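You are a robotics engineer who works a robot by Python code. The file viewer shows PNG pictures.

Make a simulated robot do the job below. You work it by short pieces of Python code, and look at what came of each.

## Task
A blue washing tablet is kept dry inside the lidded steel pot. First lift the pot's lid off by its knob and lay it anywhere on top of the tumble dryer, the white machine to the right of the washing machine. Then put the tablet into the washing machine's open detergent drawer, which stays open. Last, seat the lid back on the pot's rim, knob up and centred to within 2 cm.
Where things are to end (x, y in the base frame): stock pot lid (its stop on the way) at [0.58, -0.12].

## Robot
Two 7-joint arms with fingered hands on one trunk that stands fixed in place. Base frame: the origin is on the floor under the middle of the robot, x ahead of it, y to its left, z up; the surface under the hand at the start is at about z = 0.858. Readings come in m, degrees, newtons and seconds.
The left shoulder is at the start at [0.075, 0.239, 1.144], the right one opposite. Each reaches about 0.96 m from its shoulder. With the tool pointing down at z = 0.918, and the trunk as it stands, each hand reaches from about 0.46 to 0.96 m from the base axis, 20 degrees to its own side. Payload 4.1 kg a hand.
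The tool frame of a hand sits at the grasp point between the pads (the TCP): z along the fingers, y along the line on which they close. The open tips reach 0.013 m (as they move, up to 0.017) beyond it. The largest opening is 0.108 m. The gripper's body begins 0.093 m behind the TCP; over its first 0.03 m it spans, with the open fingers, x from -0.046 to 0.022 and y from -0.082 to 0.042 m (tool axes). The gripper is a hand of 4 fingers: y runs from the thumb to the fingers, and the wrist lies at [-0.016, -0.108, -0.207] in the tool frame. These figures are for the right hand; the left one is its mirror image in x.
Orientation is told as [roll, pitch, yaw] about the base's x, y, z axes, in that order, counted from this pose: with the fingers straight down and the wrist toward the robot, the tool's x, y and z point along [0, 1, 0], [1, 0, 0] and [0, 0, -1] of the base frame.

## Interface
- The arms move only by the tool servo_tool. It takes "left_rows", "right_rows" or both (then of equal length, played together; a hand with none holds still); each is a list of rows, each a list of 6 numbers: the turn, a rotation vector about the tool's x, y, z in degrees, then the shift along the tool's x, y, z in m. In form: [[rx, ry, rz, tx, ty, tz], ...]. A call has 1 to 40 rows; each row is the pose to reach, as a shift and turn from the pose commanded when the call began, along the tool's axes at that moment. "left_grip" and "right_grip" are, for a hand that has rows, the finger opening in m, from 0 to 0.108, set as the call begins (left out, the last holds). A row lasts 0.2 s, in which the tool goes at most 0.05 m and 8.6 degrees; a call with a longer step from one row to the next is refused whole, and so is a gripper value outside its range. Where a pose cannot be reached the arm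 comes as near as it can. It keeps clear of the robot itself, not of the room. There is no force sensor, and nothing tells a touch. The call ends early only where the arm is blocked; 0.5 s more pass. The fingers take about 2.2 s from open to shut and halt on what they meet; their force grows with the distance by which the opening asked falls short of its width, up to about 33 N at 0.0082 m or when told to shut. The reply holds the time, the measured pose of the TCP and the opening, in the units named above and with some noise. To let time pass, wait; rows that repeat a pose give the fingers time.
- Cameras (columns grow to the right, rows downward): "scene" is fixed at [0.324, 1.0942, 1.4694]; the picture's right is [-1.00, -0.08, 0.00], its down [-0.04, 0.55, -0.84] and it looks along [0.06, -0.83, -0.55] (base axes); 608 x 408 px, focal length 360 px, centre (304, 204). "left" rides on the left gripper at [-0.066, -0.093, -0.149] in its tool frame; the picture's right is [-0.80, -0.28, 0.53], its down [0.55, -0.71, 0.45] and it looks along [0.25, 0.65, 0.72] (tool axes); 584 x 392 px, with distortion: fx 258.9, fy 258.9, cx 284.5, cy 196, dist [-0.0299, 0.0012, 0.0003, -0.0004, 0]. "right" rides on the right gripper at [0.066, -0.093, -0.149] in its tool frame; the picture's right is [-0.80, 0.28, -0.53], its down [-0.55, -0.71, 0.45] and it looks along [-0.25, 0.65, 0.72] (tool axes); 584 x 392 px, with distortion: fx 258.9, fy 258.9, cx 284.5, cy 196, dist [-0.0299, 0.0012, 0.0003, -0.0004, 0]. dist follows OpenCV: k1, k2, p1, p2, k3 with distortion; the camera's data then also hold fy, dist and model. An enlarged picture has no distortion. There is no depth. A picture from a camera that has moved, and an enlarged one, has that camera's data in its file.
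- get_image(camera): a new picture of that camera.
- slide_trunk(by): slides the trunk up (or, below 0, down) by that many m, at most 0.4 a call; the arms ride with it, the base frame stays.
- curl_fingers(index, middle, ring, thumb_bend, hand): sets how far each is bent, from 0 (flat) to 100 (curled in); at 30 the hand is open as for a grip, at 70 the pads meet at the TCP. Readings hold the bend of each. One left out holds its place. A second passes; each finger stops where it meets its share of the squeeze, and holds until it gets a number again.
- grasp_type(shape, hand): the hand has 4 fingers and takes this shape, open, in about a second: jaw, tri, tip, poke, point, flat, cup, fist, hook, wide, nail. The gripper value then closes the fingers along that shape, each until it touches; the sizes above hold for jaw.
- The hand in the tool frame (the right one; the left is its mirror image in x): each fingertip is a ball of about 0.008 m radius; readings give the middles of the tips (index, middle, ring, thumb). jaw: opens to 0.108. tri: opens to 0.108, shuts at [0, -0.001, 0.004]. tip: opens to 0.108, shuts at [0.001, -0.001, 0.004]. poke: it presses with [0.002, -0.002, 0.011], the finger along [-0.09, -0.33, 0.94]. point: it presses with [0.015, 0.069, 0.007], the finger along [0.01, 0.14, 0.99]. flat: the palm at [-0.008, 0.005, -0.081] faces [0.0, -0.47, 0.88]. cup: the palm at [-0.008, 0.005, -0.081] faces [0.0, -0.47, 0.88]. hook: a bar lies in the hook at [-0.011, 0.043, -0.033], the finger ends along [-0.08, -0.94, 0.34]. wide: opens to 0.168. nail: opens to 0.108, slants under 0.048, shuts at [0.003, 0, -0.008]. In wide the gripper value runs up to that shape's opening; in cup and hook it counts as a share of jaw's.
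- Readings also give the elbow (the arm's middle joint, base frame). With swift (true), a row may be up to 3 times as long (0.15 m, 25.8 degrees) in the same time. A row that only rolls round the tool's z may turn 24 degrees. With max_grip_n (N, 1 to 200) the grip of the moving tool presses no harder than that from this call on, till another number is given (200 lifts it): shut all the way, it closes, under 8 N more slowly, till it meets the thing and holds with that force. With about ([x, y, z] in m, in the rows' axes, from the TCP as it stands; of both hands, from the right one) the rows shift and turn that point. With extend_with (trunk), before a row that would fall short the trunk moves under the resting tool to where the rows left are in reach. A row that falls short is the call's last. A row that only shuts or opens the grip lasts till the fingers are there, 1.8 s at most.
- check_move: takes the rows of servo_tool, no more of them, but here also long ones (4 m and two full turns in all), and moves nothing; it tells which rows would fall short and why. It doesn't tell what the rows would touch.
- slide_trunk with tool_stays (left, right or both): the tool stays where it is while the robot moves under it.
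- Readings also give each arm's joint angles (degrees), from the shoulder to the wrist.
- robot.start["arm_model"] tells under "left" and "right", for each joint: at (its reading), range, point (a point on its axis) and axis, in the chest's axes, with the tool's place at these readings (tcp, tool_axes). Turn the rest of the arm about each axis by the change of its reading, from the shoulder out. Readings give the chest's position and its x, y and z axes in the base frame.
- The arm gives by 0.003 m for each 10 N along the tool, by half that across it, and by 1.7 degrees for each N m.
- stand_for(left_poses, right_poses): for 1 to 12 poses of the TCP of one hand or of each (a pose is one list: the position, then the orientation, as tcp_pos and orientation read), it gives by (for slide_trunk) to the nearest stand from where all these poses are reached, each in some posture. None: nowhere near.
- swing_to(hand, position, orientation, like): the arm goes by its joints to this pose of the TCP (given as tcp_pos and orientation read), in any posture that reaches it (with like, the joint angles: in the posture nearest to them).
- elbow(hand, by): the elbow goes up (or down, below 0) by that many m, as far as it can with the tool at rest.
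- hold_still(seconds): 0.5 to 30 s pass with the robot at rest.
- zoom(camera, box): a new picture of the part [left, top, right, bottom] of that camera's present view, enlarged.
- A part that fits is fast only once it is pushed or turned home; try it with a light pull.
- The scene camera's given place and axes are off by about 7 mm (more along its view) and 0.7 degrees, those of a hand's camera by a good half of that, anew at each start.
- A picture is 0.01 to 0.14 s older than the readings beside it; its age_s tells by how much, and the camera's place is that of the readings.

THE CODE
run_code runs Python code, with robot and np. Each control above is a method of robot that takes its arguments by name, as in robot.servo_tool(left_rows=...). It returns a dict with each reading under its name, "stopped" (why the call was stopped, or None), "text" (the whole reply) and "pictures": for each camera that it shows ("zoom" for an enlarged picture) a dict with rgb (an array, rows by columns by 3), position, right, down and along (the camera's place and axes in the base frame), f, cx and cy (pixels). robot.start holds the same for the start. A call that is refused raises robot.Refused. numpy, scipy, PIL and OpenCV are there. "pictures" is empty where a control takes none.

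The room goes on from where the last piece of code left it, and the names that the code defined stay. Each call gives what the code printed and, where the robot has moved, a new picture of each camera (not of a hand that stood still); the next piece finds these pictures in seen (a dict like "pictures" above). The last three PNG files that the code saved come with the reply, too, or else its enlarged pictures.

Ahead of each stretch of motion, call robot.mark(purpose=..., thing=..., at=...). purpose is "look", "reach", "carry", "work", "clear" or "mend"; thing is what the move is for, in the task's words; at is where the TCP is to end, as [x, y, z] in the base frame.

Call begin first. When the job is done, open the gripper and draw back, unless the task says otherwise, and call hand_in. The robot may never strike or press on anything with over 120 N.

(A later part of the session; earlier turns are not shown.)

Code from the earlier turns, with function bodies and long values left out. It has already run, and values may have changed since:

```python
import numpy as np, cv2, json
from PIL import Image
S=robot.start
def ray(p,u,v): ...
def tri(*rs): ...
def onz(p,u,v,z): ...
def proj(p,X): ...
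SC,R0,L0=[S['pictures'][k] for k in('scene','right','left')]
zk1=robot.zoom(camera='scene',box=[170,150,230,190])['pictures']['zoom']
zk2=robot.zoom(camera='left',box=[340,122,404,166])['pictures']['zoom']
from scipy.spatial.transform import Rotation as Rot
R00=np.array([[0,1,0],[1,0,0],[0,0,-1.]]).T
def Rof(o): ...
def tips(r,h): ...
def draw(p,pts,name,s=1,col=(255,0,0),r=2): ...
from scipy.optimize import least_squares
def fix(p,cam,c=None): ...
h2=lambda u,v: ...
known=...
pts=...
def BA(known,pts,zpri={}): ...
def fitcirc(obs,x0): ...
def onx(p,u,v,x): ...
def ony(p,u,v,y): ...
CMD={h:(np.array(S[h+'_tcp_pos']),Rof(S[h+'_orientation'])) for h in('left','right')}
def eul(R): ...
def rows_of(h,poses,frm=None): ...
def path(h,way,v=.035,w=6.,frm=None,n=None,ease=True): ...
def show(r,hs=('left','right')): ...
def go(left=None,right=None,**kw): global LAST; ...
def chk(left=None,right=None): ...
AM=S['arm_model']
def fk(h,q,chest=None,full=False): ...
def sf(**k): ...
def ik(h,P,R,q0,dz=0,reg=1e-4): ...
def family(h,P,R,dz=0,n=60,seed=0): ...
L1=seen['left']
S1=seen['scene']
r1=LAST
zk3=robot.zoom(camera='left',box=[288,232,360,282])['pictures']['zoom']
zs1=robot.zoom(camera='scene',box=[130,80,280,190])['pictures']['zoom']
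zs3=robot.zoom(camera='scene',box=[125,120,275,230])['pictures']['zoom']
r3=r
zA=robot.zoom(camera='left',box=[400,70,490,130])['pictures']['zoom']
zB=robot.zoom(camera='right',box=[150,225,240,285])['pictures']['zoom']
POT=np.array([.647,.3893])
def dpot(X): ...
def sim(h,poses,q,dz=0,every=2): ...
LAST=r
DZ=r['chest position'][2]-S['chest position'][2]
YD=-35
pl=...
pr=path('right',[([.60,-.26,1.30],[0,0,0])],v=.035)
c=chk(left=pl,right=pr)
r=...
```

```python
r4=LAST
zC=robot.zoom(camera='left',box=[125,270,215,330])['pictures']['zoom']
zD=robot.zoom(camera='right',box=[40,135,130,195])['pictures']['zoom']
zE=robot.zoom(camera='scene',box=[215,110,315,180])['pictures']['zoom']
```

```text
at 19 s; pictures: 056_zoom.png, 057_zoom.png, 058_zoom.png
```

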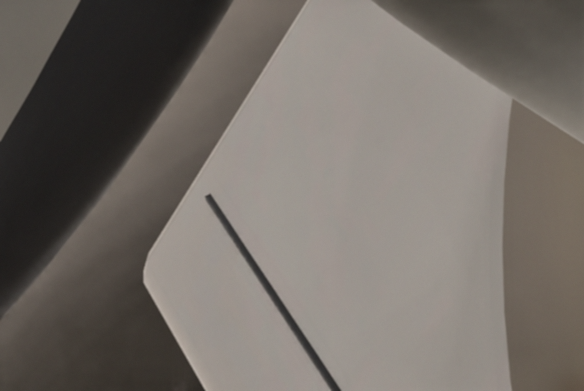

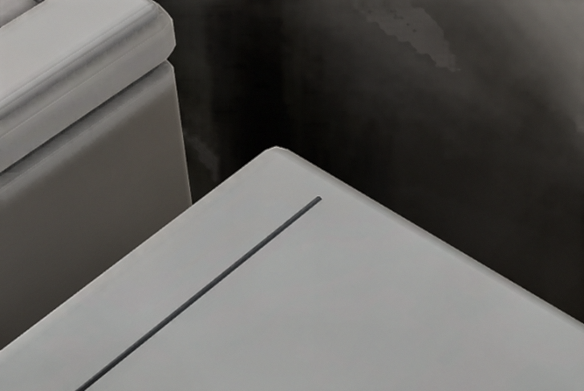

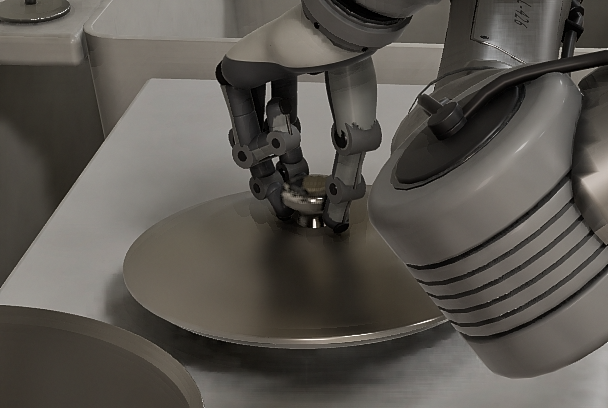

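```python
pts['seam']=[('left',zA,(183,222),3),('right',zB,(245,164),3),('left',zC,(208,195),3),('right',zD,(320,198),3),('left',L0,h2(1003,160),1)]
pts['knob']=[('scene',zk1,(222,150),5),('left',zk2,(249,182),5),('left',zk3,h2(505,338),6)]
pts['wbr']+=[('left',L1,h2(781,271),1)]
pts['wbl']+=[('left',L1,h2(466,696),1)]
T1=tips(r1,'left')
known+=[('scene',zs1,T1[0],h2(391,397),3),('scene',zs1,T1[1],h2(341,419),3)]
W=BA(known,pts,{'wbl':(.858,.004),'wbr':(.858,.004)})
q3=fix(zs3,'scene')
prim=[h2(*u) for u in[(162,560),(180,612),(260,668),(400,700),(500,702),(650,683),(800,632),(900,570),(950,510),(966,455),(950,410)]]
for z in(1.04,1.045,1.05):
    X=np.array([onz(q3,*u,z) for u in prim]);o=least_squares(lambda c:np.linalg.norm(X[:,:2]-c[:2],axis=1)-c[2],[.647,.389,.12]);print(z,o.x,np.round(o.fun*1000,1))
```

```text
scene [ 0.5195 -0.7793 -0.4263] [-0.0023  0.0035  0.0025]
left [-0.2776 -0.0778 -0.0662] [-0.0006  0.0009  0.0002]
right [-0.3545  0.1072 -0.1021] [0.0002 0.0026 0.0052]
knob [0.6466 0.3882 1.1017] [0.0012 0.001  0.0015]
wbl [0.8182 0.6626 0.8569] [0.003  0.0022 0.0026]
wbr [0.8199 0.1105 0.8582] [0.0025 0.0021 0.003 ]
dbl [0.7967 0.0562 0.8612] [0.0034 0.0025 0.0054]
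seam [0.7876 0.0332 0.8593] [0.0014 0.0015 0.0015]
res [ 0.2 -0.6  0.3  0.8 -0.1 -0.3 -0.6  0.4 -0.4 -0.4  0.3  0.2 -0.2  0.1
 -0.3  0.6  0.3 -0.7 -0.3  0.   0.1  0.2 -0.3 -0.6  0.7  0.6  0.5  0.1
 -0.5 -0.3 -0.   0.1  0.3  0.1 -0.2 -0.4 -0.5  0.7  0.3 -0.2 -0.3  0.2
 -0.5  0.  -0.   0.5  0.2  0.1  0.  -0.5  0.4  0.2 -0.1 -0.1 -0.5  0.
 -0.2 -0.   0.3  0.6 -0.4 -0.4]
1.04 [0.6526 0.3748 0.1241] [-0.1  0.2 -0.2 -0.1 -0.   0.6 -0.  -0.2 -0.5  0.3  0.1]
1.045 [0.6488 0.3833 0.1226] [-0.1  0.2 -0.2 -0.1 -0.   0.6 -0.  -0.2 -0.5  0.3  0.1]
1.05 [0.645  0.3917 0.1212] [-0.1  0.2 -0.2 -0.1 -0.   0.6 -0.  -0.2 -0.5  0.3  0.1]
at 19 s; pictures: none, as the robot has not moved
```

```python
D=np.array([.58,-.12,.902])
robot.mark(purpose='carry',thing='stock pot lid',at=list(map(float,D)))
RD=Rof([0,0,YD])
r=go(left=[(np.array([.58,-.12,z]),RD) for z in(.928,.918,.910,.905,.902)]);r5=r
print(r['left_fingertips'])
zF=robot.zoom(camera='scene',box=[215,110,315,180])['pictures']['zoom']
```

```text
t 20.7 stopped None
left [0.5807, -0.1211, 0.9088] [-0.4, -0.2, -35.1] open 0.0226 bend [61.0, 63.0, 100.0, 58.0] q [51.5, 17.8, -72.5, 98.9, 23.4, -68.6, 56.3] elbow [0.392, 0.2803, 1.093]
left err [ 0.0007 -0.0011  0.0068]
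[[-0.0114, 0.0198, 0.0032], [0.0087, 0.0158, 0.0039], [0.0263, -0.0035, -0.0715], [0.0003, -0.0224, 0.0024]]
at 21 s; pictures: scene, left, 060_zoom.png
```

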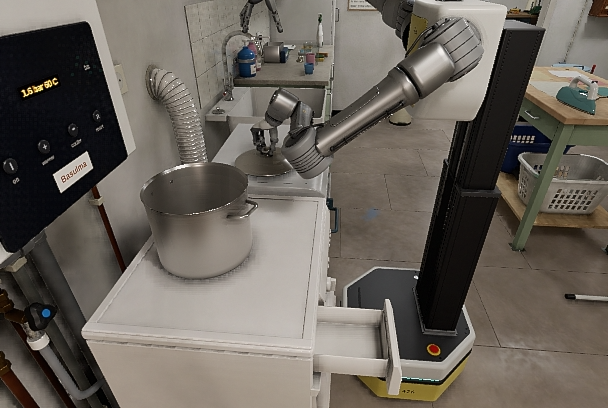

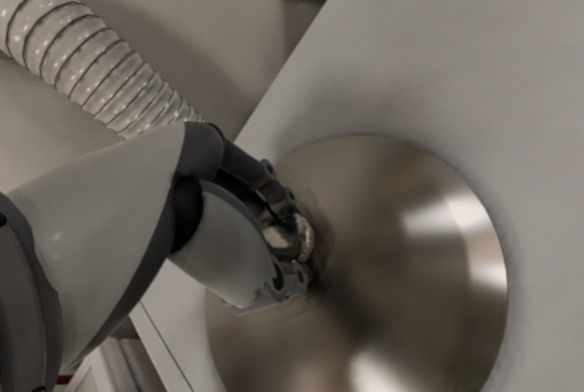

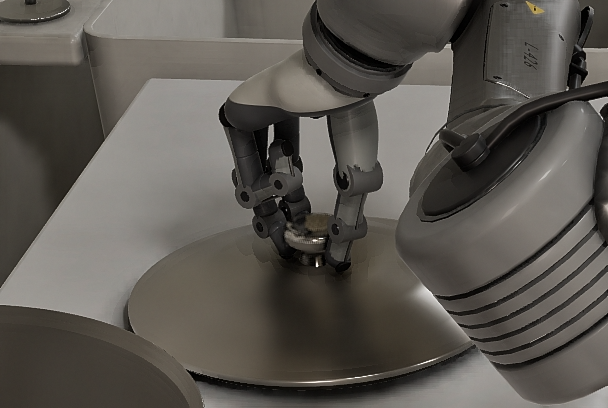

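```python
def Ryt(yaw,tilt,side=0):
    # yaw about base z, tilt>0 brings the wrist over the fingers, side rolls about the hand's forward axis
    return Rot.from_euler('z',yaw,degrees=True).as_matrix()@Rot.from_euler('x',side,degrees=True).as_matrix()@Rot.from_euler('y',tilt,degrees=True).as_matrix()@R00
print(Ryt(-25,20)@np.array([.016,-.108,-.207]))
robot.mark(purpose='clear',thing='stock pot lid',at=[.58,-.12,.96])
r=go(left=[(np.array([.58,-.12,.909]),RD)],left_grip=.068);print(r['left_fingertips'])
if r['left_opening']>.055:
    OV=np.array([.64,.40,1.115])
    pl=path('left',[([.58,-.118,.955],RD),([.595,.02,1.06],Ryt(-32,5)),([.62,.22,1.115],Ryt(-28,13)),(OV,Ryt(-25,20))],v=.04)
    c=chk(left=pl)
    if 'every row is in reach' in c['text']:
        robot.mark(purpose='reach',thing='blue washing tablet',at=list(map(float,OV)))
        r=go(left=pl);r6=r
```

```text
[-0.0211  0.0275  0.2315]
t 21.4 stopped None
left [0.5786, -0.1196, 0.9086] [-0.2, 0.1, -35.0] open 0.0283 bend [60.0, 62.0, 100.0, 57.0] q [52.0, 18.2, -73.1, 99.4, 23.7, -69.0, 57.1] elbow [0.3948, 0.2814, 1.0953]
left err [-0.0014  0.0004 -0.0004]
[[-0.0107, 0.0217, 0.0038], [0.0089, 0.0182, 0.0036], [0.0263, -0.0035, -0.0715], [0.0005, -0.0234, 0.0034]]
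at 22 s; pictures: scene, left
```

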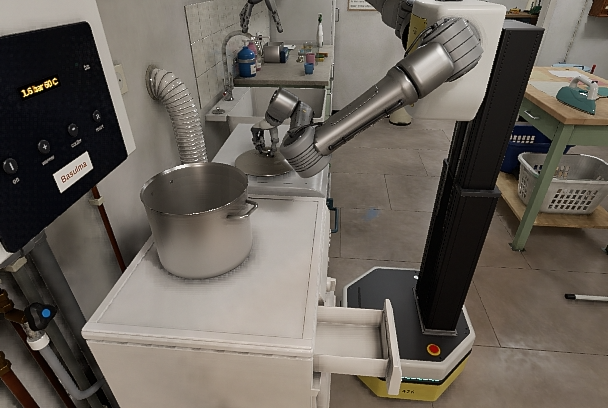

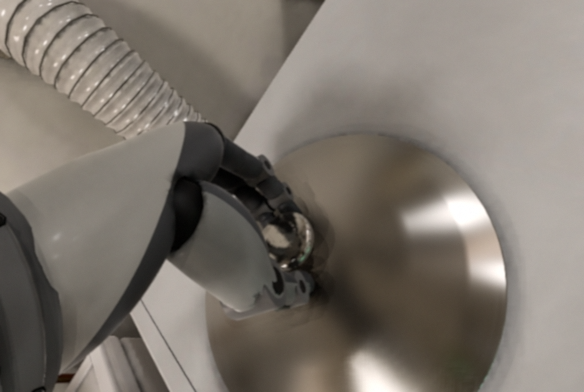

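```python
g=robot.get_image(camera='left');print(g['text'])
zG=robot.zoom(camera='scene',box=[215,110,315,180])['pictures']['zoom']
```

```text
taken
at 22 s; pictures: 065_zoom.png
```

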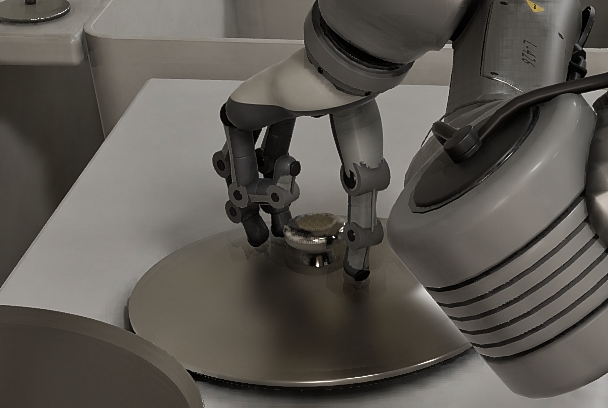

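```python
LD=robot.get_image(camera='left')['pictures']['left']
zH=robot.zoom(camera='left',box=[250,195,340,285])['pictures']['zoom']
OV=np.array([.64,.40,1.115])
pl=path('left',[([.58,-.118,.955],RD),([.595,.02,1.06],Ryt(-32,5)),([.62,.22,1.115],Ryt(-28,13)),(OV,Ryt(-25,20))],v=.04)
c=chk(left=pl)
if 'every row is in reach' in c['text']:
    robot.mark(purpose='reach',thing='blue washing tablet',at=list(map(float,OV)))
    r=go(left=pl);r6=r
```

```text
every row is in reach
left fingertips at the last pose, as now bent (base frame): [[0.67, 0.376, 1.097], [0.68, 0.392, 1.096], [0.663, 0.419, 1.175], [0.606, 0.42, 1.126]]
t 26.2 stopped None
left [0.6401, 0.4025, 1.1147] [0.1, 20.0, -24.9] open 0.0669 bend [45.0, 45.0, 95.0, 46.0] q [53.9, 70.5, -41.6, 100.4, 81.8, -83.4, 13.4] elbow [0.2986, 0.5567, 1.29]
left err [ 0.0001  0.0025 -0.0003]
at 26 s; pictures: scene, left, 067_zoom.png
```

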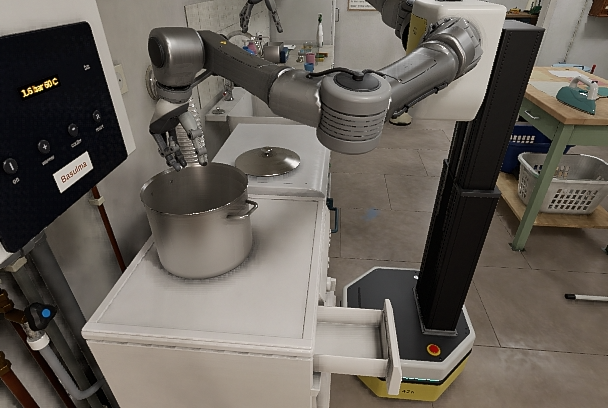

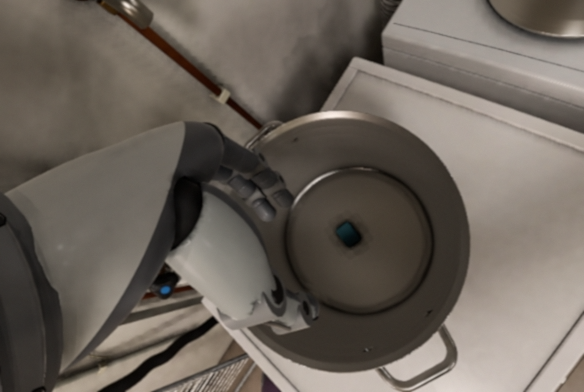

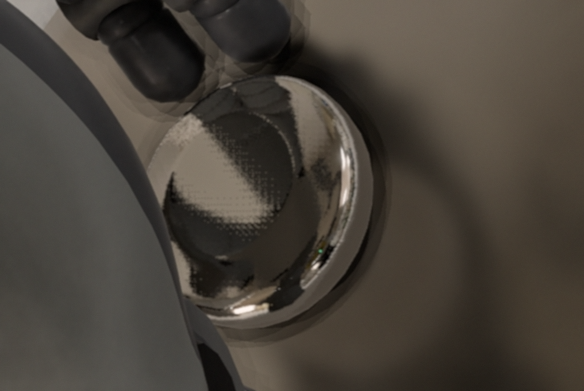

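```python
L6=seen['left'];S6=seen['scene']
zT=robot.zoom(camera='left',box=[316,212,380,256])['pictures']['zoom']
zP=robot.zoom(camera='left',box=[270,150,450,320])['pictures']['zoom']
zS=robot.zoom(camera='scene',box=[100,15,300,200])['pictures']['zoom']
draw(zT,[[0,0,5]],'a.png',2);draw(zP,[[0,0,5]],'b.png',2);draw(fix(zS,'scene'),np.vstack([tips(r6,'left'),L6['position']]),'c.png',2)
```

```text
at 26 s; pictures: a.png, b.png, c.png
```

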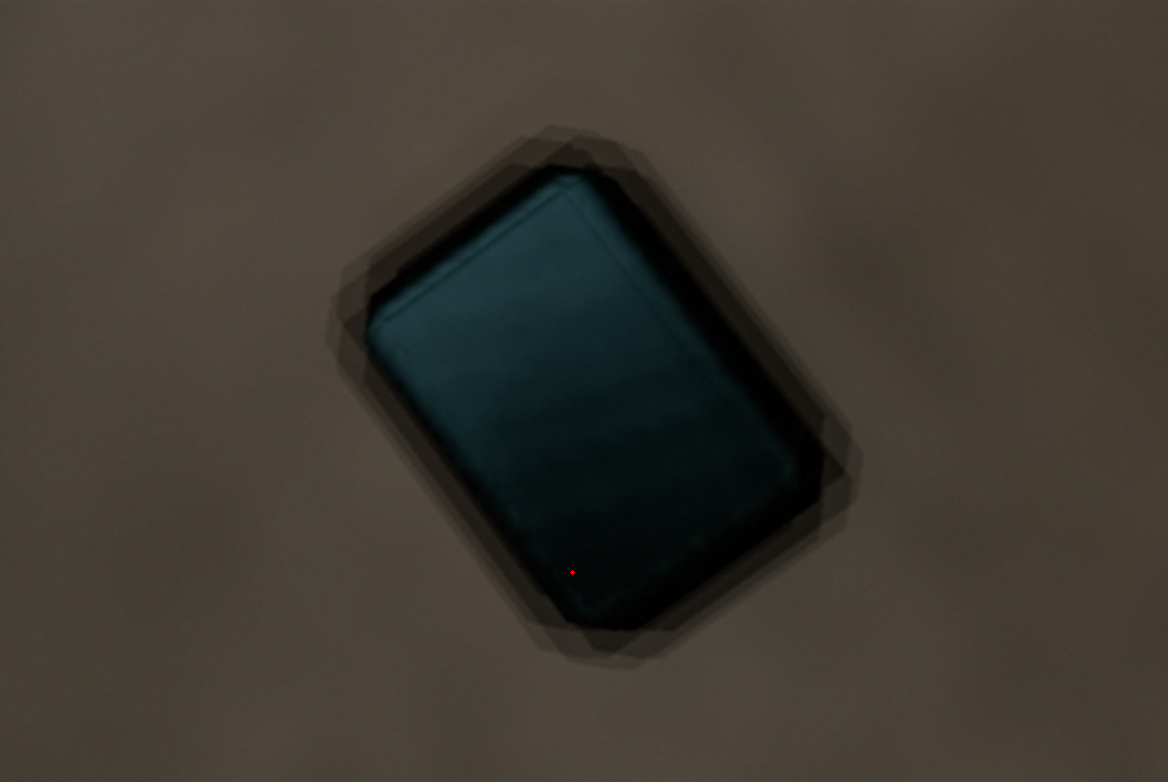

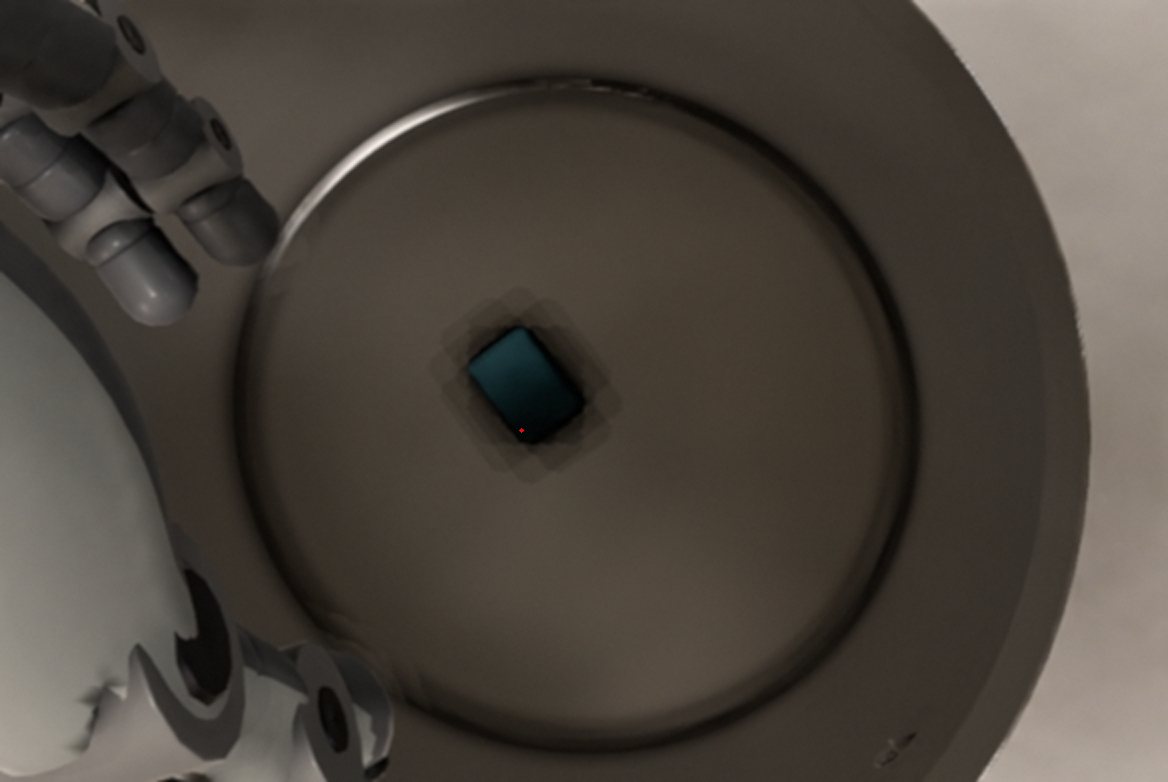

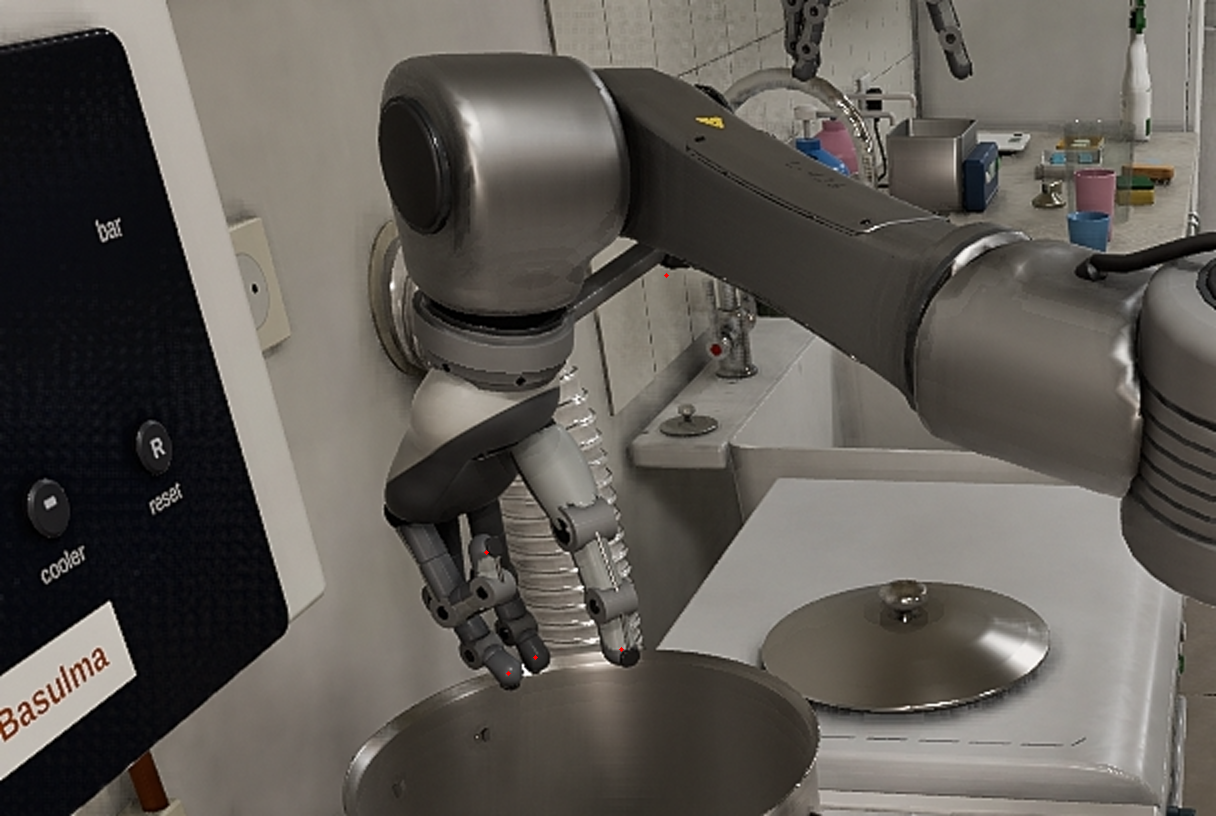

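```python
t_=fix(zT,'left');p_=fix(zP,'left');l6=fix(L6,'left')
def circ(X):
    o=least_squares(lambda c:np.linalg.norm(X[:,:2]-c[:2],axis=1)-c[2],[.647,.389,.12]);return o.x,np.abs(o.fun).max().round(4)
bot=[h2(*u) for u in[(580,77),(760,135),(880,270),(918,430),(880,590),(760,710),(600,750),(420,705),(280,570),(236,400),(290,220),(430,103)]]
for z in(.86,.865,.87,.88): print('floor',z,circ(np.array([onz(p_,*u,z) for u in bot])))
rimo=[(340,111),(400,122),(450,172),(470,238),(455,305),(410,353),(345,372),(290,360),(280,124)]
for z in(1.045,1.048,1.05): print('rim',z,circ(np.array([onz(l6,*u,z) for u in rimo])))
for z in(.872,.877,.882):
    C=np.array([onz(t_,*h2(*u),z) for u in[(572,163),(355,325),(590,632),(808,472)]])
    print(z,C.mean(0),np.linalg.norm(C-np.roll(C,1,0),axis=1),np.degrees(np.arctan2(*((C[0]+C[1]-C[2]-C[3])[[1,0]]))))
print(l6['position'])
for u in[(820,490),(640,628),(822,430),(610,172)]: print(onz(t_,*h2(*u),.864))
```

```text
floor 0.86 (array([0.6482, 0.3883, 0.1171]), np.float64(0.0008))
floor 0.865 (array([0.6474, 0.388 , 0.1158]), np.float64(0.0008))
floor 0.87 (array([0.6466, 0.3876, 0.1144]), np.float64(0.0008))
floor 0.88 (array([0.645 , 0.387 , 0.1117]), np.float64(0.0007))
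rim 1.045 (array([0.649 , 0.3882, 0.1236]), np.float64(0.0021))
rim 1.048 (array([0.6481, 0.3878, 0.1221]), np.float64(0.0021))
rim 1.05 (array([0.6476, 0.3876, 0.1211]), np.float64(0.0021))
0.872 [0.6528 0.3876 0.872 ] [0.0335 0.0245 0.0337 0.0237] -18.91455805909936
0.877 [0.6519 0.3872 0.877 ] [0.0331 0.0242 0.0333 0.0234] -18.914558059099438
0.882 [0.6511 0.3869 0.882 ] [0.0327 0.0239 0.0329 0.0231] -18.914558059099466
[0.5807 0.3591 1.287 ]
[0.6324 0.383  0.864 ]
[0.6385 0.4022 0.864 ]
[0.6351 0.3785 0.864 ]
[0.6629 0.3696 0.864 ]
at 26 s; pictures: none, as the robot has not moved
```

```python
def frames(h,q,chest):
    m=AM[h];R=np.eye(3);t=np.zeros(3);out=[];A=np.array(S['chest axes']).T
    for i in range(7):
        a=np.array(m['axis'][i]);a/=np.linalg.norm(a);p=np.array(m['point'][i])
        out.append((A@(R@p+t)+chest,A@R@a))
        Ri=Rot.from_rotvec(a*np.radians(q[i]-m['at'][i])).as_matrix()
        t=t+R@(p-Ri@p);R=R@Ri
    P=A@(R@np.array(m['tcp'])+t)+chest
    return out,P
def fr(r):
    F,P=frames('left',r['left_joint angles'],np.array(r.get('chest position',S['chest position'])))
    off=np.array(r['left_tcp_pos'])-P
    return [(p+off,a) for p,a in F]
def ring(c,a,rad,n=28):
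    u=np.cross(a,[.3,.2,.9]);u/=np.linalg.norm(u);v=np.cross(a,u)
    return np.array([c+rad*(np.cos(t)*u+np.sin(t)*v) for t in np.linspace(0,2*np.pi,n,endpoint=False)])
def overlay(p,curves,name,s=2,box=None):
    im=cv2.resize(np.ascontiguousarray(p['rgb']),None,fx=s,fy=s,interpolation=cv2.INTER_CUBIC)
    cols=[(255,0,0),(0,255,0),(0,160,255),(255,255,0),(255,0,255),(0,255,255)]
    for i,c in enumerate(curves):
        uv=((proj(p,c)+.5)*s-.5).round().astype(np.int32);cv2.polylines(im,[uv],True,cols[i%6],1,cv2.LINE_AA)
    if box: im=im[box[1]*s:box[3]*s,box[0]*s:box[2]*s]
    Image.fromarray(im).save(name)
def model(r):
    F=fr(r);w,a6=F[5];a7=F[6][1];p5,a5=F[4]
    print('wrist',w,'a6',a6,'a7',a7,'a5',a5)
    return [ring(w-.045*a6,a6,.038),ring(w+.04*a6,a6,.038),ring(w+.07*a6,a6,.035),ring(w-.06*a7,a7,.036),ring(w-.09*a7,a7,.033),np.array([w,p5]),ring(p5,a5,.045)]
overlay(fix(zS,'scene'),model(r6),'a.png')
overlay(fix(S1,'scene'),model(r1),'b.png',5,[150,0,400,170])
overlay(fix(zF,'scene'),model(r5),'c.png')
```

```text
wrist [0.6177 0.4299 1.3462] a6 [-0.6124 -0.7873 -0.072 ] a7 [-0.2697  0.1224  0.9551] a5 [-0.7692  0.6144 -0.1756]
wrist [0.5387 0.4554 1.3737] a6 [-0.6026 -0.7809 -0.1645] a7 [-0.5481  0.2552  0.7965] a5 [-0.6425  0.597  -0.4804]
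wrist [ 0.501  -0.0436  1.1149] a6 [-0.8616 -0.0765 -0.5018] a7 [-0.494   0.3539  0.7942] a5 [-0.0715  0.997  -0.0292]
at 26 s; pictures: a.png, b.png, c.png
```

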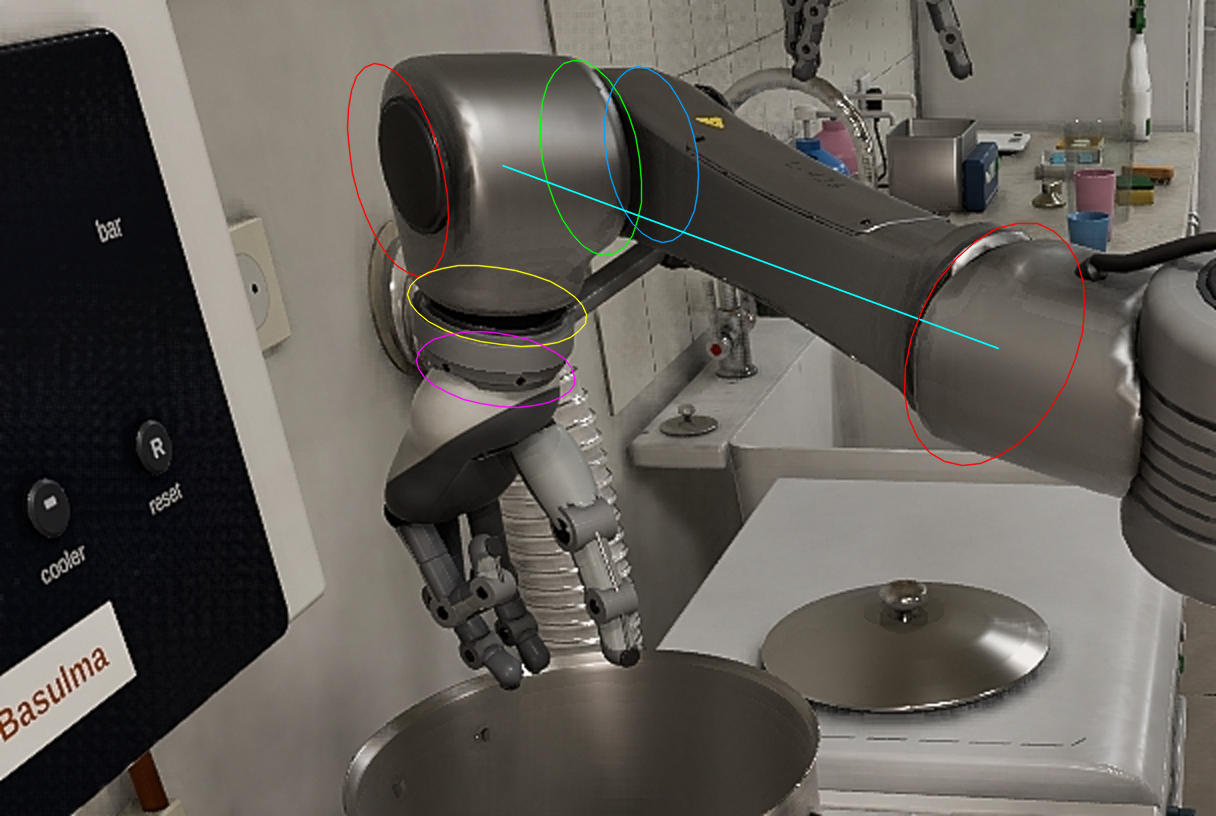

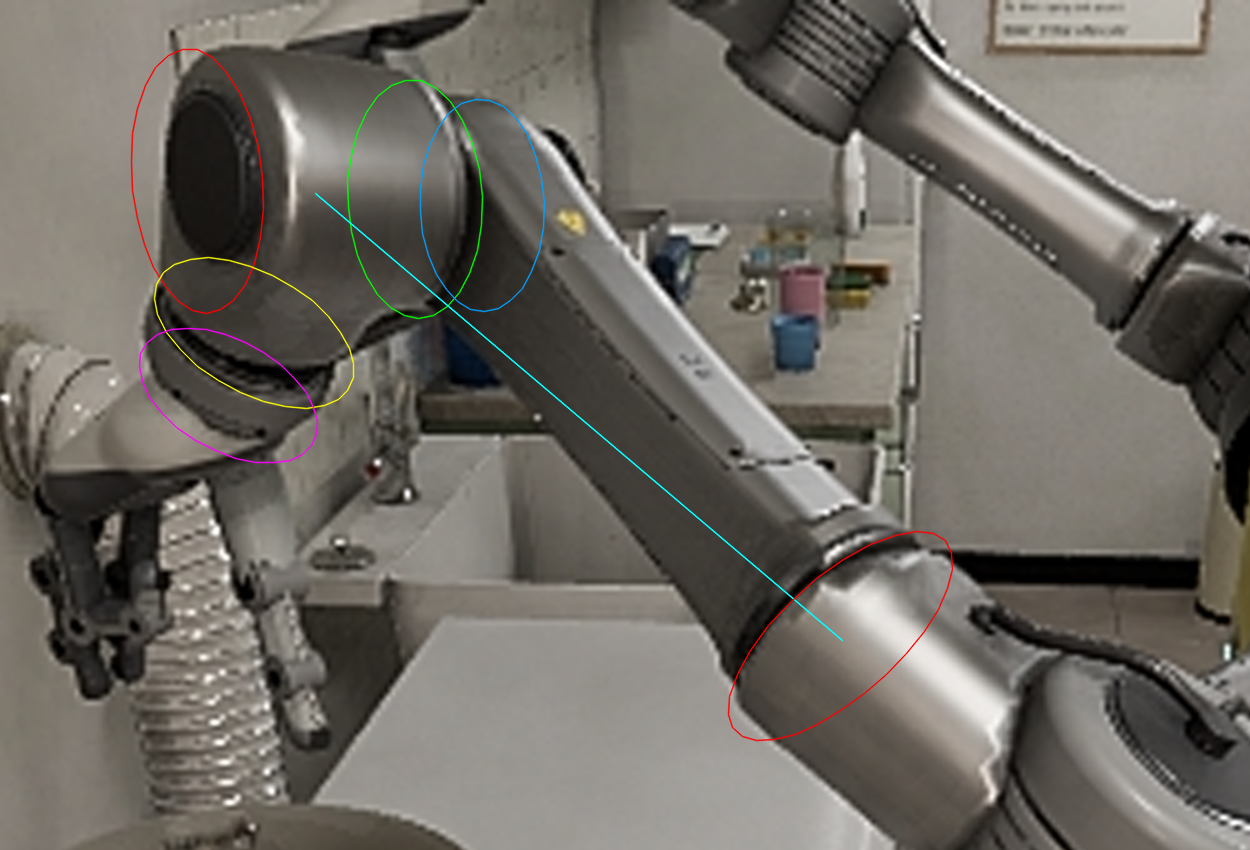

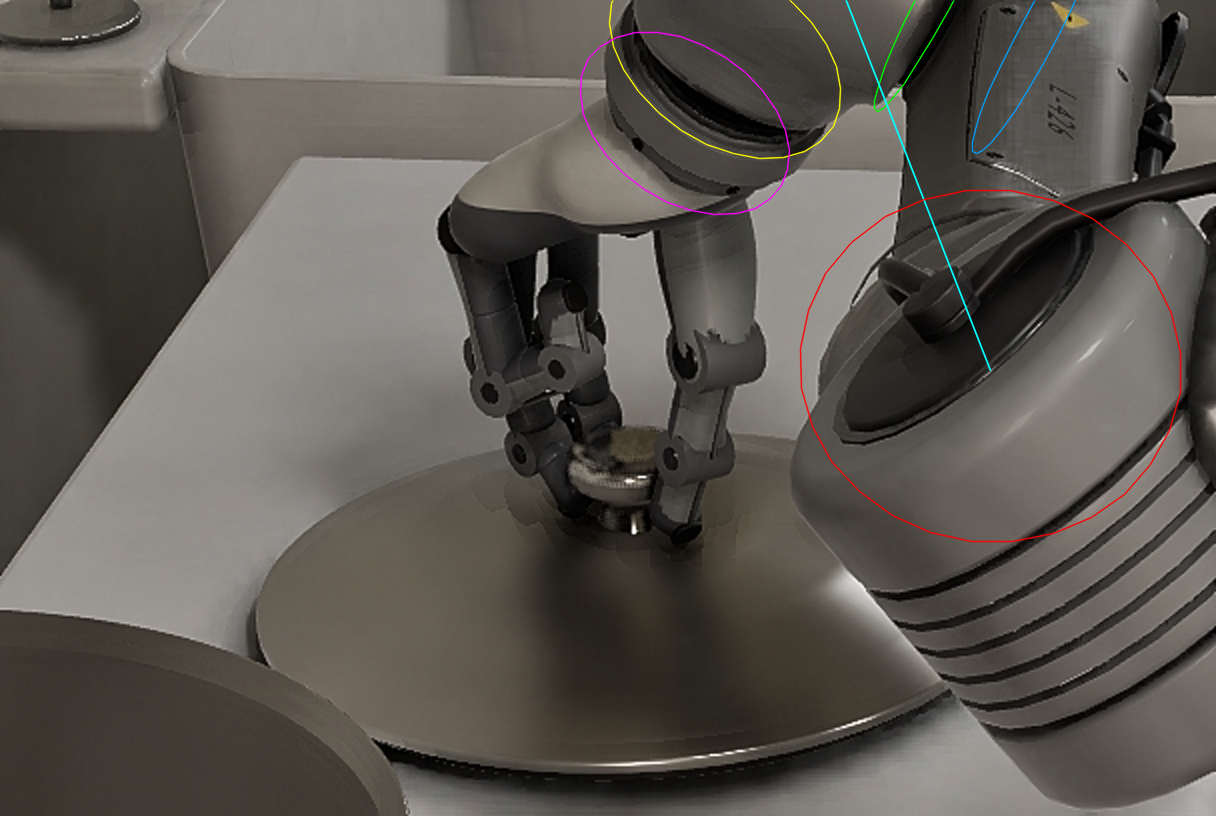

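```python
CH=np.array(r6['chest position'])
POT=np.array([.6475,.388]);ZR=1.048
def dwall(X):
    rr=np.linalg.norm(X[:,:2]-POT,axis=1)
    dr=np.abs(rr-.1185)-.0035;dz=X[:,2]-ZR
    return np.where(dz>0,np.hypot(np.maximum(dr,0),dz),dr)
def body(q,chest,P,R):
    F,Pm=frames('left',q,chest);off=P-Pm
    w,a6=F[5];w=w+off;a7=F[6][1];p5,a5=F[4];p5=p5+off
    o={}
    o['house']=np.vstack([ring(w+s*a6,a6,.038,20) for s in(-.04,-.02,0,.02,.04)])
    o['j7']=np.vstack([ring(w-s*a7,a7,.035,20) for s in(.02,.04,.06,.09)])
    n=np.cross(a5,a6);L=[ring(w+s*a6,a6,.035,20) for s in(.04,.06,.08)]
    for t in np.linspace(0,.2,14):
        u=t/.2;lo=.04-(.075)*u**1.3;hi=.082-.045*u**2
        for s in np.linspace(lo,hi,4):
            for k in(-1,0,1): L.append([w+t*a5+s*a6+k*.033*n])
    o['link']=np.vstack(L)
    al=np.array([.25,.65,.72]);c=np.array([-.066,-.093,-.149])
    rt=np.array([-.8,-.28,.53]);dn=np.array([.55,-.71,.45])
    o['cam']=P+np.array([c+a*rt+b*dn-d*al for a in(-.021,0,.021) for b in(-.021,0,.021) for d in(0,.025)])@R.T
    o['hand']=P+np.array([[x,y,z] for x in(-.025,.051) for y,z in((.06,-.04),(.05,-.1),(-.07,-.04),(-.082,-.11))])@R.T
    return o
def clear(q,chest,P,R): return {k:round(float(dwall(v).min()),3) for k,v in body(q,chest,P,R).items()}
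TAB=np.array([.6523,.3873]);ZF=.864
def gpose(yaw,tilt,side,yg,hw):
    R=Ryt(yaw,tilt,side)
    lows=[(R@np.array([x,yg+hw+.008,.003]))[2] for x in(-.0095,.0095)]
    g=R@np.array([0,yg,.003]);P=np.r_[TAB-g[:2],ZF+.0095-min(lows)]
    return P,R,(P+R@np.array([0.003,yg-hw-.008,.003]))[2]-ZF
def ike(P,R,q0,ez,chest):
    rg=np.array(AM['left']['range'])
    def res(q):
        p,r,J=fk('left',q,chest,True);return np.r_[p-P,.3*Rot.from_matrix(r@R.T).as_rotvec(),.1*(J[3][2]-ez),1e-4*np.radians(q-q0)]
    o=least_squares(res,q0,bounds=(rg[:,0]+2,rg[:,1]-2),max_nfev=40);return o.x,np.linalg.norm(o.fun[:6])
q6=np.array(r6['left_joint angles'])
for yaw,hw in((-19,.017),(71,.012),(-109,.012)):
    q=q6.copy()
    for y in np.linspace(-25,yaw,6): q,e=ik('left',np.array([.65,.39,.9]),Ryt(y,8),q,DZ,1e-3)
    for ez in(1.08,1.18,1.28):
        for tilt,side in((6,0),(6,6),(10,0),(10,6),(15,0),(15,6)):
            P,R,th=gpose(yaw,tilt,side,-hw,hw);qq,e=ike(P,R,q,ez,CH)
            print(yaw,ez,tilt,side,'thumb',round(th,4),np.round(qq),round(e,3),clear(qq,CH,P,R))
```

```text
-19 1.08 6 0 thumb 0.0147 [ 25.  45. -25.  90.  48. -64.   7.] 0.0 {'house': 0.022, 'j7': 0.031, 'link': 0.006, 'cam': -0.002, 'hand': 0.015}
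-19 1.08 6 6 thumb 0.016 [ 25.  45. -28.  93.  40. -64.  10.] 0.0 {'house': 0.019, 'j7': 0.034, 'link': -0.002, 'cam': -0.003, 'hand': 0.017}
-19 1.08 10 0 thumb 0.0182 [ 28.  43. -24.  88.  48. -70.   5.] 0.0 {'house': 0.035, 'j7': 0.045, 'link': 0.01, 'cam': 0.004, 'hand': 0.012}
-19 1.08 10 6 thumb 0.0194 [ 27.  44. -28.  90.  41. -69.   9.] 0.0 {'house': 0.034, 'j7': 0.049, 'link': 0.004, 'cam': -0.0, 'hand': 0.014}
-19 1.08 15 0 thumb 0.0224 [ 30.  41. -24.  84.  47. -76.   4.] 0.0 {'house': 0.048, 'j7': 0.06, 'link': 0.012, 'cam': 0.015, 'hand': 0.006}
-19 1.08 15 6 thumb 0.0237 [ 30.  42. -27.  87.  41. -76.   7.] 0.0 {'house': 0.051, 'j7': 0.067, 'link': 0.009, 'cam': 0.0, 'hand': 0.01}
-19 1.18 6 0 thumb 0.0147 [ 38.  61. -56.  92.  57. -45.  23.] 0.0 {'house': 0.019, 'j7': 0.031, 'link': 0.002, 'cam': -0.002, 'hand': 0.015}
-19 1.18 6 6 thumb 0.016 [ 38.  61. -58.  94.  47. -47.  29.] 0.0 {'house': 0.016, 'j7': 0.034, 'link': -0.003, 'cam': -0.003, 'hand': 0.017}
-19 1.18 10 0 thumb 0.0182 [ 40.  60. -55.  90.  60. -50.  21.] 0.0 {'house': 0.035, 'j7': 0.045, 'link': 0.015, 'cam': 0.004, 'hand': 0.012}
-19 1.18 10 6 thumb 0.0194 [ 40.  60. -58.  93.  51. -52.  27.] 0.0 {'house': 0.031, 'j7': 0.049, 'link': 0.003, 'cam': -0.0, 'hand': 0.014}
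-19 1.18 15 0 thumb 0.0224 [ 42.  57. -55.  87.  63. -57.  18.] 0.0 {'house': 0.052, 'j7': 0.06, 'link': 0.028, 'cam': 0.015, 'hand': 0.006}
-19 1.18 15 6 thumb 0.0237 [ 42.  58. -58.  90.  55. -58.  24.] 0.0 {'house': 0.05, 'j7': 0.067, 'link': 0.017, 'cam': 0.0, 'hand': 0.01}
-19 1.28 6 0 thumb 0.0147 [ 61.  67. -96.  92.  56. -25.  43.] 0.0 {'house': 0.014, 'j7': 0.031, 'link': -0.001, 'cam': -0.002, 'hand': 0.015}
-19 1.28 6 6 thumb 0.016 [ 62.  67. -98.  94.  44. -29.  53.] 0.0 {'house': 0.017, 'j7': 0.034, 'link': -0.003, 'cam': -0.003, 'hand': 0.017}
-19 1.28 10 0 thumb 0.0182 [ 62.  66. -94.  91.  65. -30.  36.] 0.0 {'house': 0.031, 'j7': 0.045, 'link': 0.008, 'cam': 0.004, 'hand': 0.012}
-19 1.28 10 6 thumb 0.0194 [ 63.  66. -96.  93.  53. -33.  45.] 0.0 {'house': 0.031, 'j7': 0.049, 'link': -0.001, 'cam': -0.0, 'hand': 0.014}
-19 1.28 15 0 thumb 0.0224 [ 64.  64. -93.  88.  73. -36.  29.] 0.0 {'house': 0.052, 'j7': 0.06, 'link': 0.03, 'cam': 0.015, 'hand': 0.006}
-19 1.28 15 6 thumb 0.0237 [ 64.  64. -95.  91.  62. -39.  38.] 0.0 {'house': 0.049, 'j7': 0.067, 'link': 0.017, 'cam': 0.0, 'hand': 0.01}
71 1.08 6 0 thumb 0.0137 [ 32.  40. -39.  87.  21. -99. 104.] 0.0 {'house': 0.013, 'j7': 0.024, 'link': -0.002, 'cam': -0.0, 'hand': 0.025}
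71 1.08 6 6 thumb 0.015 [  35.   37.  -38.   82.   21. -103.   99.] 0.0 {'house': 0.012, 'j7': 0.025, 'link': -0.003, 'cam': 0.001, 'hand': 0.027}
71 1.08 10 0 thumb 0.0164 [ 32.  40. -36.  87.  25. -98. 102.] 0.0 {'house': 0.028, 'j7': 0.039, 'link': -0.003, 'cam': -0.001, 'hand': 0.023}
71 1.08 10 6 thumb 0.0177 [  35.   37.  -35.   81.   24. -103.   97.] 0.0 {'house': 0.025, 'j7': 0.04, 'link': -0.003, 'cam': -0.003, 'hand': 0.025}
71 1.08 15 0 thumb 0.0199 [ 32.  40. -32.  85.  28. -98.  99.] 0.0 {'house': 0.045, 'j7': 0.057, 'link': -0.002, 'cam': 0.007, 'hand': 0.016}
71 1.08 15 6 thumb 0.0211 [  35.   37.  -31.   80.   27. -103.   94.] 0.0 {'house': 0.042, 'j7': 0.058, 'link': 0.0, 'cam': -0.003, 'hand': 0.02}
71 1.18 6 0 thumb 0.0137 [ 47.  54. -68.  92.  41. -88. 123.] 0.0 {'house': 0.009, 'j7': 0.024, 'link': -0.002, 'cam': -0.0, 'hand': 0.025}
71 1.18 6 6 thumb 0.015 [ 49.  52. -68.  87.  45. -92. 118.] 0.0 {'house': 0.01, 'j7': 0.025, 'link': -0.003, 'cam': 0.001, 'hand': 0.027}
71 1.18 10 0 thumb 0.0164 [ 46.  55. -65.  91.  44. -86. 120.] 0.0 {'house': 0.024, 'j7': 0.039, 'link': -0.003, 'cam': -0.001, 'hand': 0.023}
71 1.18 10 6 thumb 0.0177 [ 49.  52. -66.  86.  48. -91. 116.] 0.0 {'house': 0.023, 'j7': 0.04, 'link': -0.001, 'cam': -0.003, 'hand': 0.025}
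71 1.18 15 0 thumb 0.0199 [ 45.  55. -62.  90.  49. -84. 116.] 0.0 {'house': 0.044, 'j7': 0.057, 'link': 0.009, 'cam': 0.007, 'hand': 0.016}
71 1.18 15 6 thumb 0.0211 [ 48.  52. -63.  85.  52. -89. 112.] 0.0 {'house': 0.041, 'j7': 0.058, 'link': 0.011, 'cam': -0.003, 'hand': 0.02}
71 1.28 6 0 thumb 0.0137 [  68.   58. -102.   94.   55.  -72.  137.] 0.0 {'house': 0.007, 'j7': 0.024, 'link': -0.003, 'cam': -0.0, 'hand': 0.025}
71 1.28 6 6 thumb 0.015 [  70.   55. -102.   90.   61.  -76.  131.] 0.0 {'house': 0.009, 'j7': 0.025, 'link': -0.003, 'cam': 0.001, 'hand': 0.027}
71 1.28 10 0 thumb 0.0164 [ 67.  59. -99.  93.  58. -70. 133.] 0.0 {'house': 0.023, 'j7': 0.039, 'link': -0.003, 'cam': -0.001, 'hand': 0.023}
71 1.28 10 6 thumb 0.0177 [  69.   56. -100.   89.   64.  -74.  127.] 0.0 {'house': 0.024, 'j7': 0.04, 'link': -0.002, 'cam': -0.003, 'hand': 0.025}
71 1.28 15 0 thumb 0.0199 [ 66.  61. -97.  92.  62. -67. 128.] 0.0 {'house': 0.042, 'j7': 0.057, 'link': 0.009, 'cam': 0.007, 'hand': 0.016}
71 1.28 15 6 thumb 0.0211 [ 68.  57. -97.  87.  68. -72. 123.] 0.0 {'house': 0.042, 'j7': 0.058, 'link': 0.014, 'cam': -0.003, 'hand': 0.02}
-109 1.08 6 0 thumb 0.0137 [  42.   24.    5.   59.   50. -113. -104.] 0.0 {'house': 0.007, 'j7': 0.021, 'link': -0.002, 'cam': -0.001, 'hand': 0.021}
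-109 1.08 6 6 thumb 0.015 [  36.   32.   -6.   68.   66. -104.  -99.] 0.0 {'house': 0.014, 'j7': 0.024, 'link': -0.002, 'cam': -0.003, 'hand': 0.024}
-109 1.08 10 0 thumb 0.0164 [  39.   28.   -4.   65.   56. -109.  -98.] 0.0 {'house': 0.02, 'j7': 0.035, 'link': -0.0, 'cam': -0.002, 'hand': 0.019}
-109 1.08 10 6 thumb 0.0177 [  35.   34.  -10.   72.   66. -101.  -95.] 0.0 {'house': 0.029, 'j7': 0.04, 'link': 0.001, 'cam': -0.0, 'hand': 0.021}
-109 1.08 15 0 thumb 0.0199 [  38.   31.  -11.   70.   58. -106.  -93.] 0.0 {'house': 0.037, 'j7': 0.051, 'link': -0.003, 'cam': 0.011, 'hand': 0.013}
-109 1.08 15 6 thumb 0.0211 [ 34.  36. -15.  77.  65. -98. -92.] 0.0 {'house': 0.046, 'j7': 0.058, 'link': 0.002, 'cam': -0.003, 'hand': 0.017}
-109 1.18 6 0 thumb 0.0137 [ 49.  49. -48.  63. 100. -85. -95.] 0.0 {'house': 0.008, 'j7': 0.021, 'link': 0.034, 'cam': -0.001, 'hand': 0.021}
-109 1.18 6 6 thumb 0.015 [ 46.  52. -47.  70. 101. -78. -96.] 0.0 {'house': 0.015, 'j7': 0.024, 'link': 0.036, 'cam': -0.003, 'hand': 0.024}
-109 1.18 10 0 thumb 0.0164 [ 49.  50. -49.  67.  96. -83. -91.] 0.0 {'house': 0.022, 'j7': 0.035, 'link': 0.038, 'cam': -0.002, 'hand': 0.019}
-109 1.18 10 6 thumb 0.0177 [ 46.  53. -48.  74.  97. -77. -91.] 0.0 {'house': 0.029, 'j7': 0.04, 'link': 0.04, 'cam': -0.0, 'hand': 0.021}
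-109 1.18 15 0 thumb 0.0199 [ 48.  51. -50.  73.  91. -81. -86.] 0.0 {'house': 0.038, 'j7': 0.051, 'link': 0.042, 'cam': 0.011, 'hand': 0.013}
-109 1.18 15 6 thumb 0.0211 [ 45.  54. -49.  79.  91. -75. -86.] 0.0 {'house': 0.045, 'j7': 0.058, 'link': 0.044, 'cam': -0.003, 'hand': 0.017}
-109 1.28 6 0 thumb 0.0137 [  71.   52.  -96.   58.  137.  -66. -107.] 0.0 {'house': 0.007, 'j7': 0.021, 'link': 0.062, 'cam': -0.001, 'hand': 0.021}
-109 1.28 6 6 thumb 0.015 [  68.   57.  -91.   66.  133.  -60. -107.] 0.0 {'house': 0.011, 'j7': 0.024, 'link': 0.074, 'cam': -0.003, 'hand': 0.024}
-109 1.28 10 0 thumb 0.0164 [  70.   54.  -93.   65.  128.  -64. -100.] 0.0 {'house': 0.02, 'j7': 0.035, 'link': 0.075, 'cam': -0.002, 'hand': 0.019}
-109 1.28 10 6 thumb 0.0177 [  67.   59.  -89.   72.  125.  -58. -100.] 0.0 {'house': 0.028, 'j7': 0.04, 'link': 0.076, 'cam': -0.0, 'hand': 0.021}
-109 1.28 15 0 thumb 0.0199 [ 69.  56. -90.  71. 119. -61. -93.] 0.0 {'house': 0.037, 'j7': 0.051, 'link': 0.08, 'cam': 0.011, 'hand': 0.013}
-109 1.28 15 6 thumb 0.0211 [ 66.  60. -87.  78. 115. -55. -92.] 0.0 {'house': 0.046, 'j7': 0.058, 'link': 0.078, 'cam': -0.003, 'hand': 0.017}
at 26 s; pictures: none, as the robot has not moved
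```

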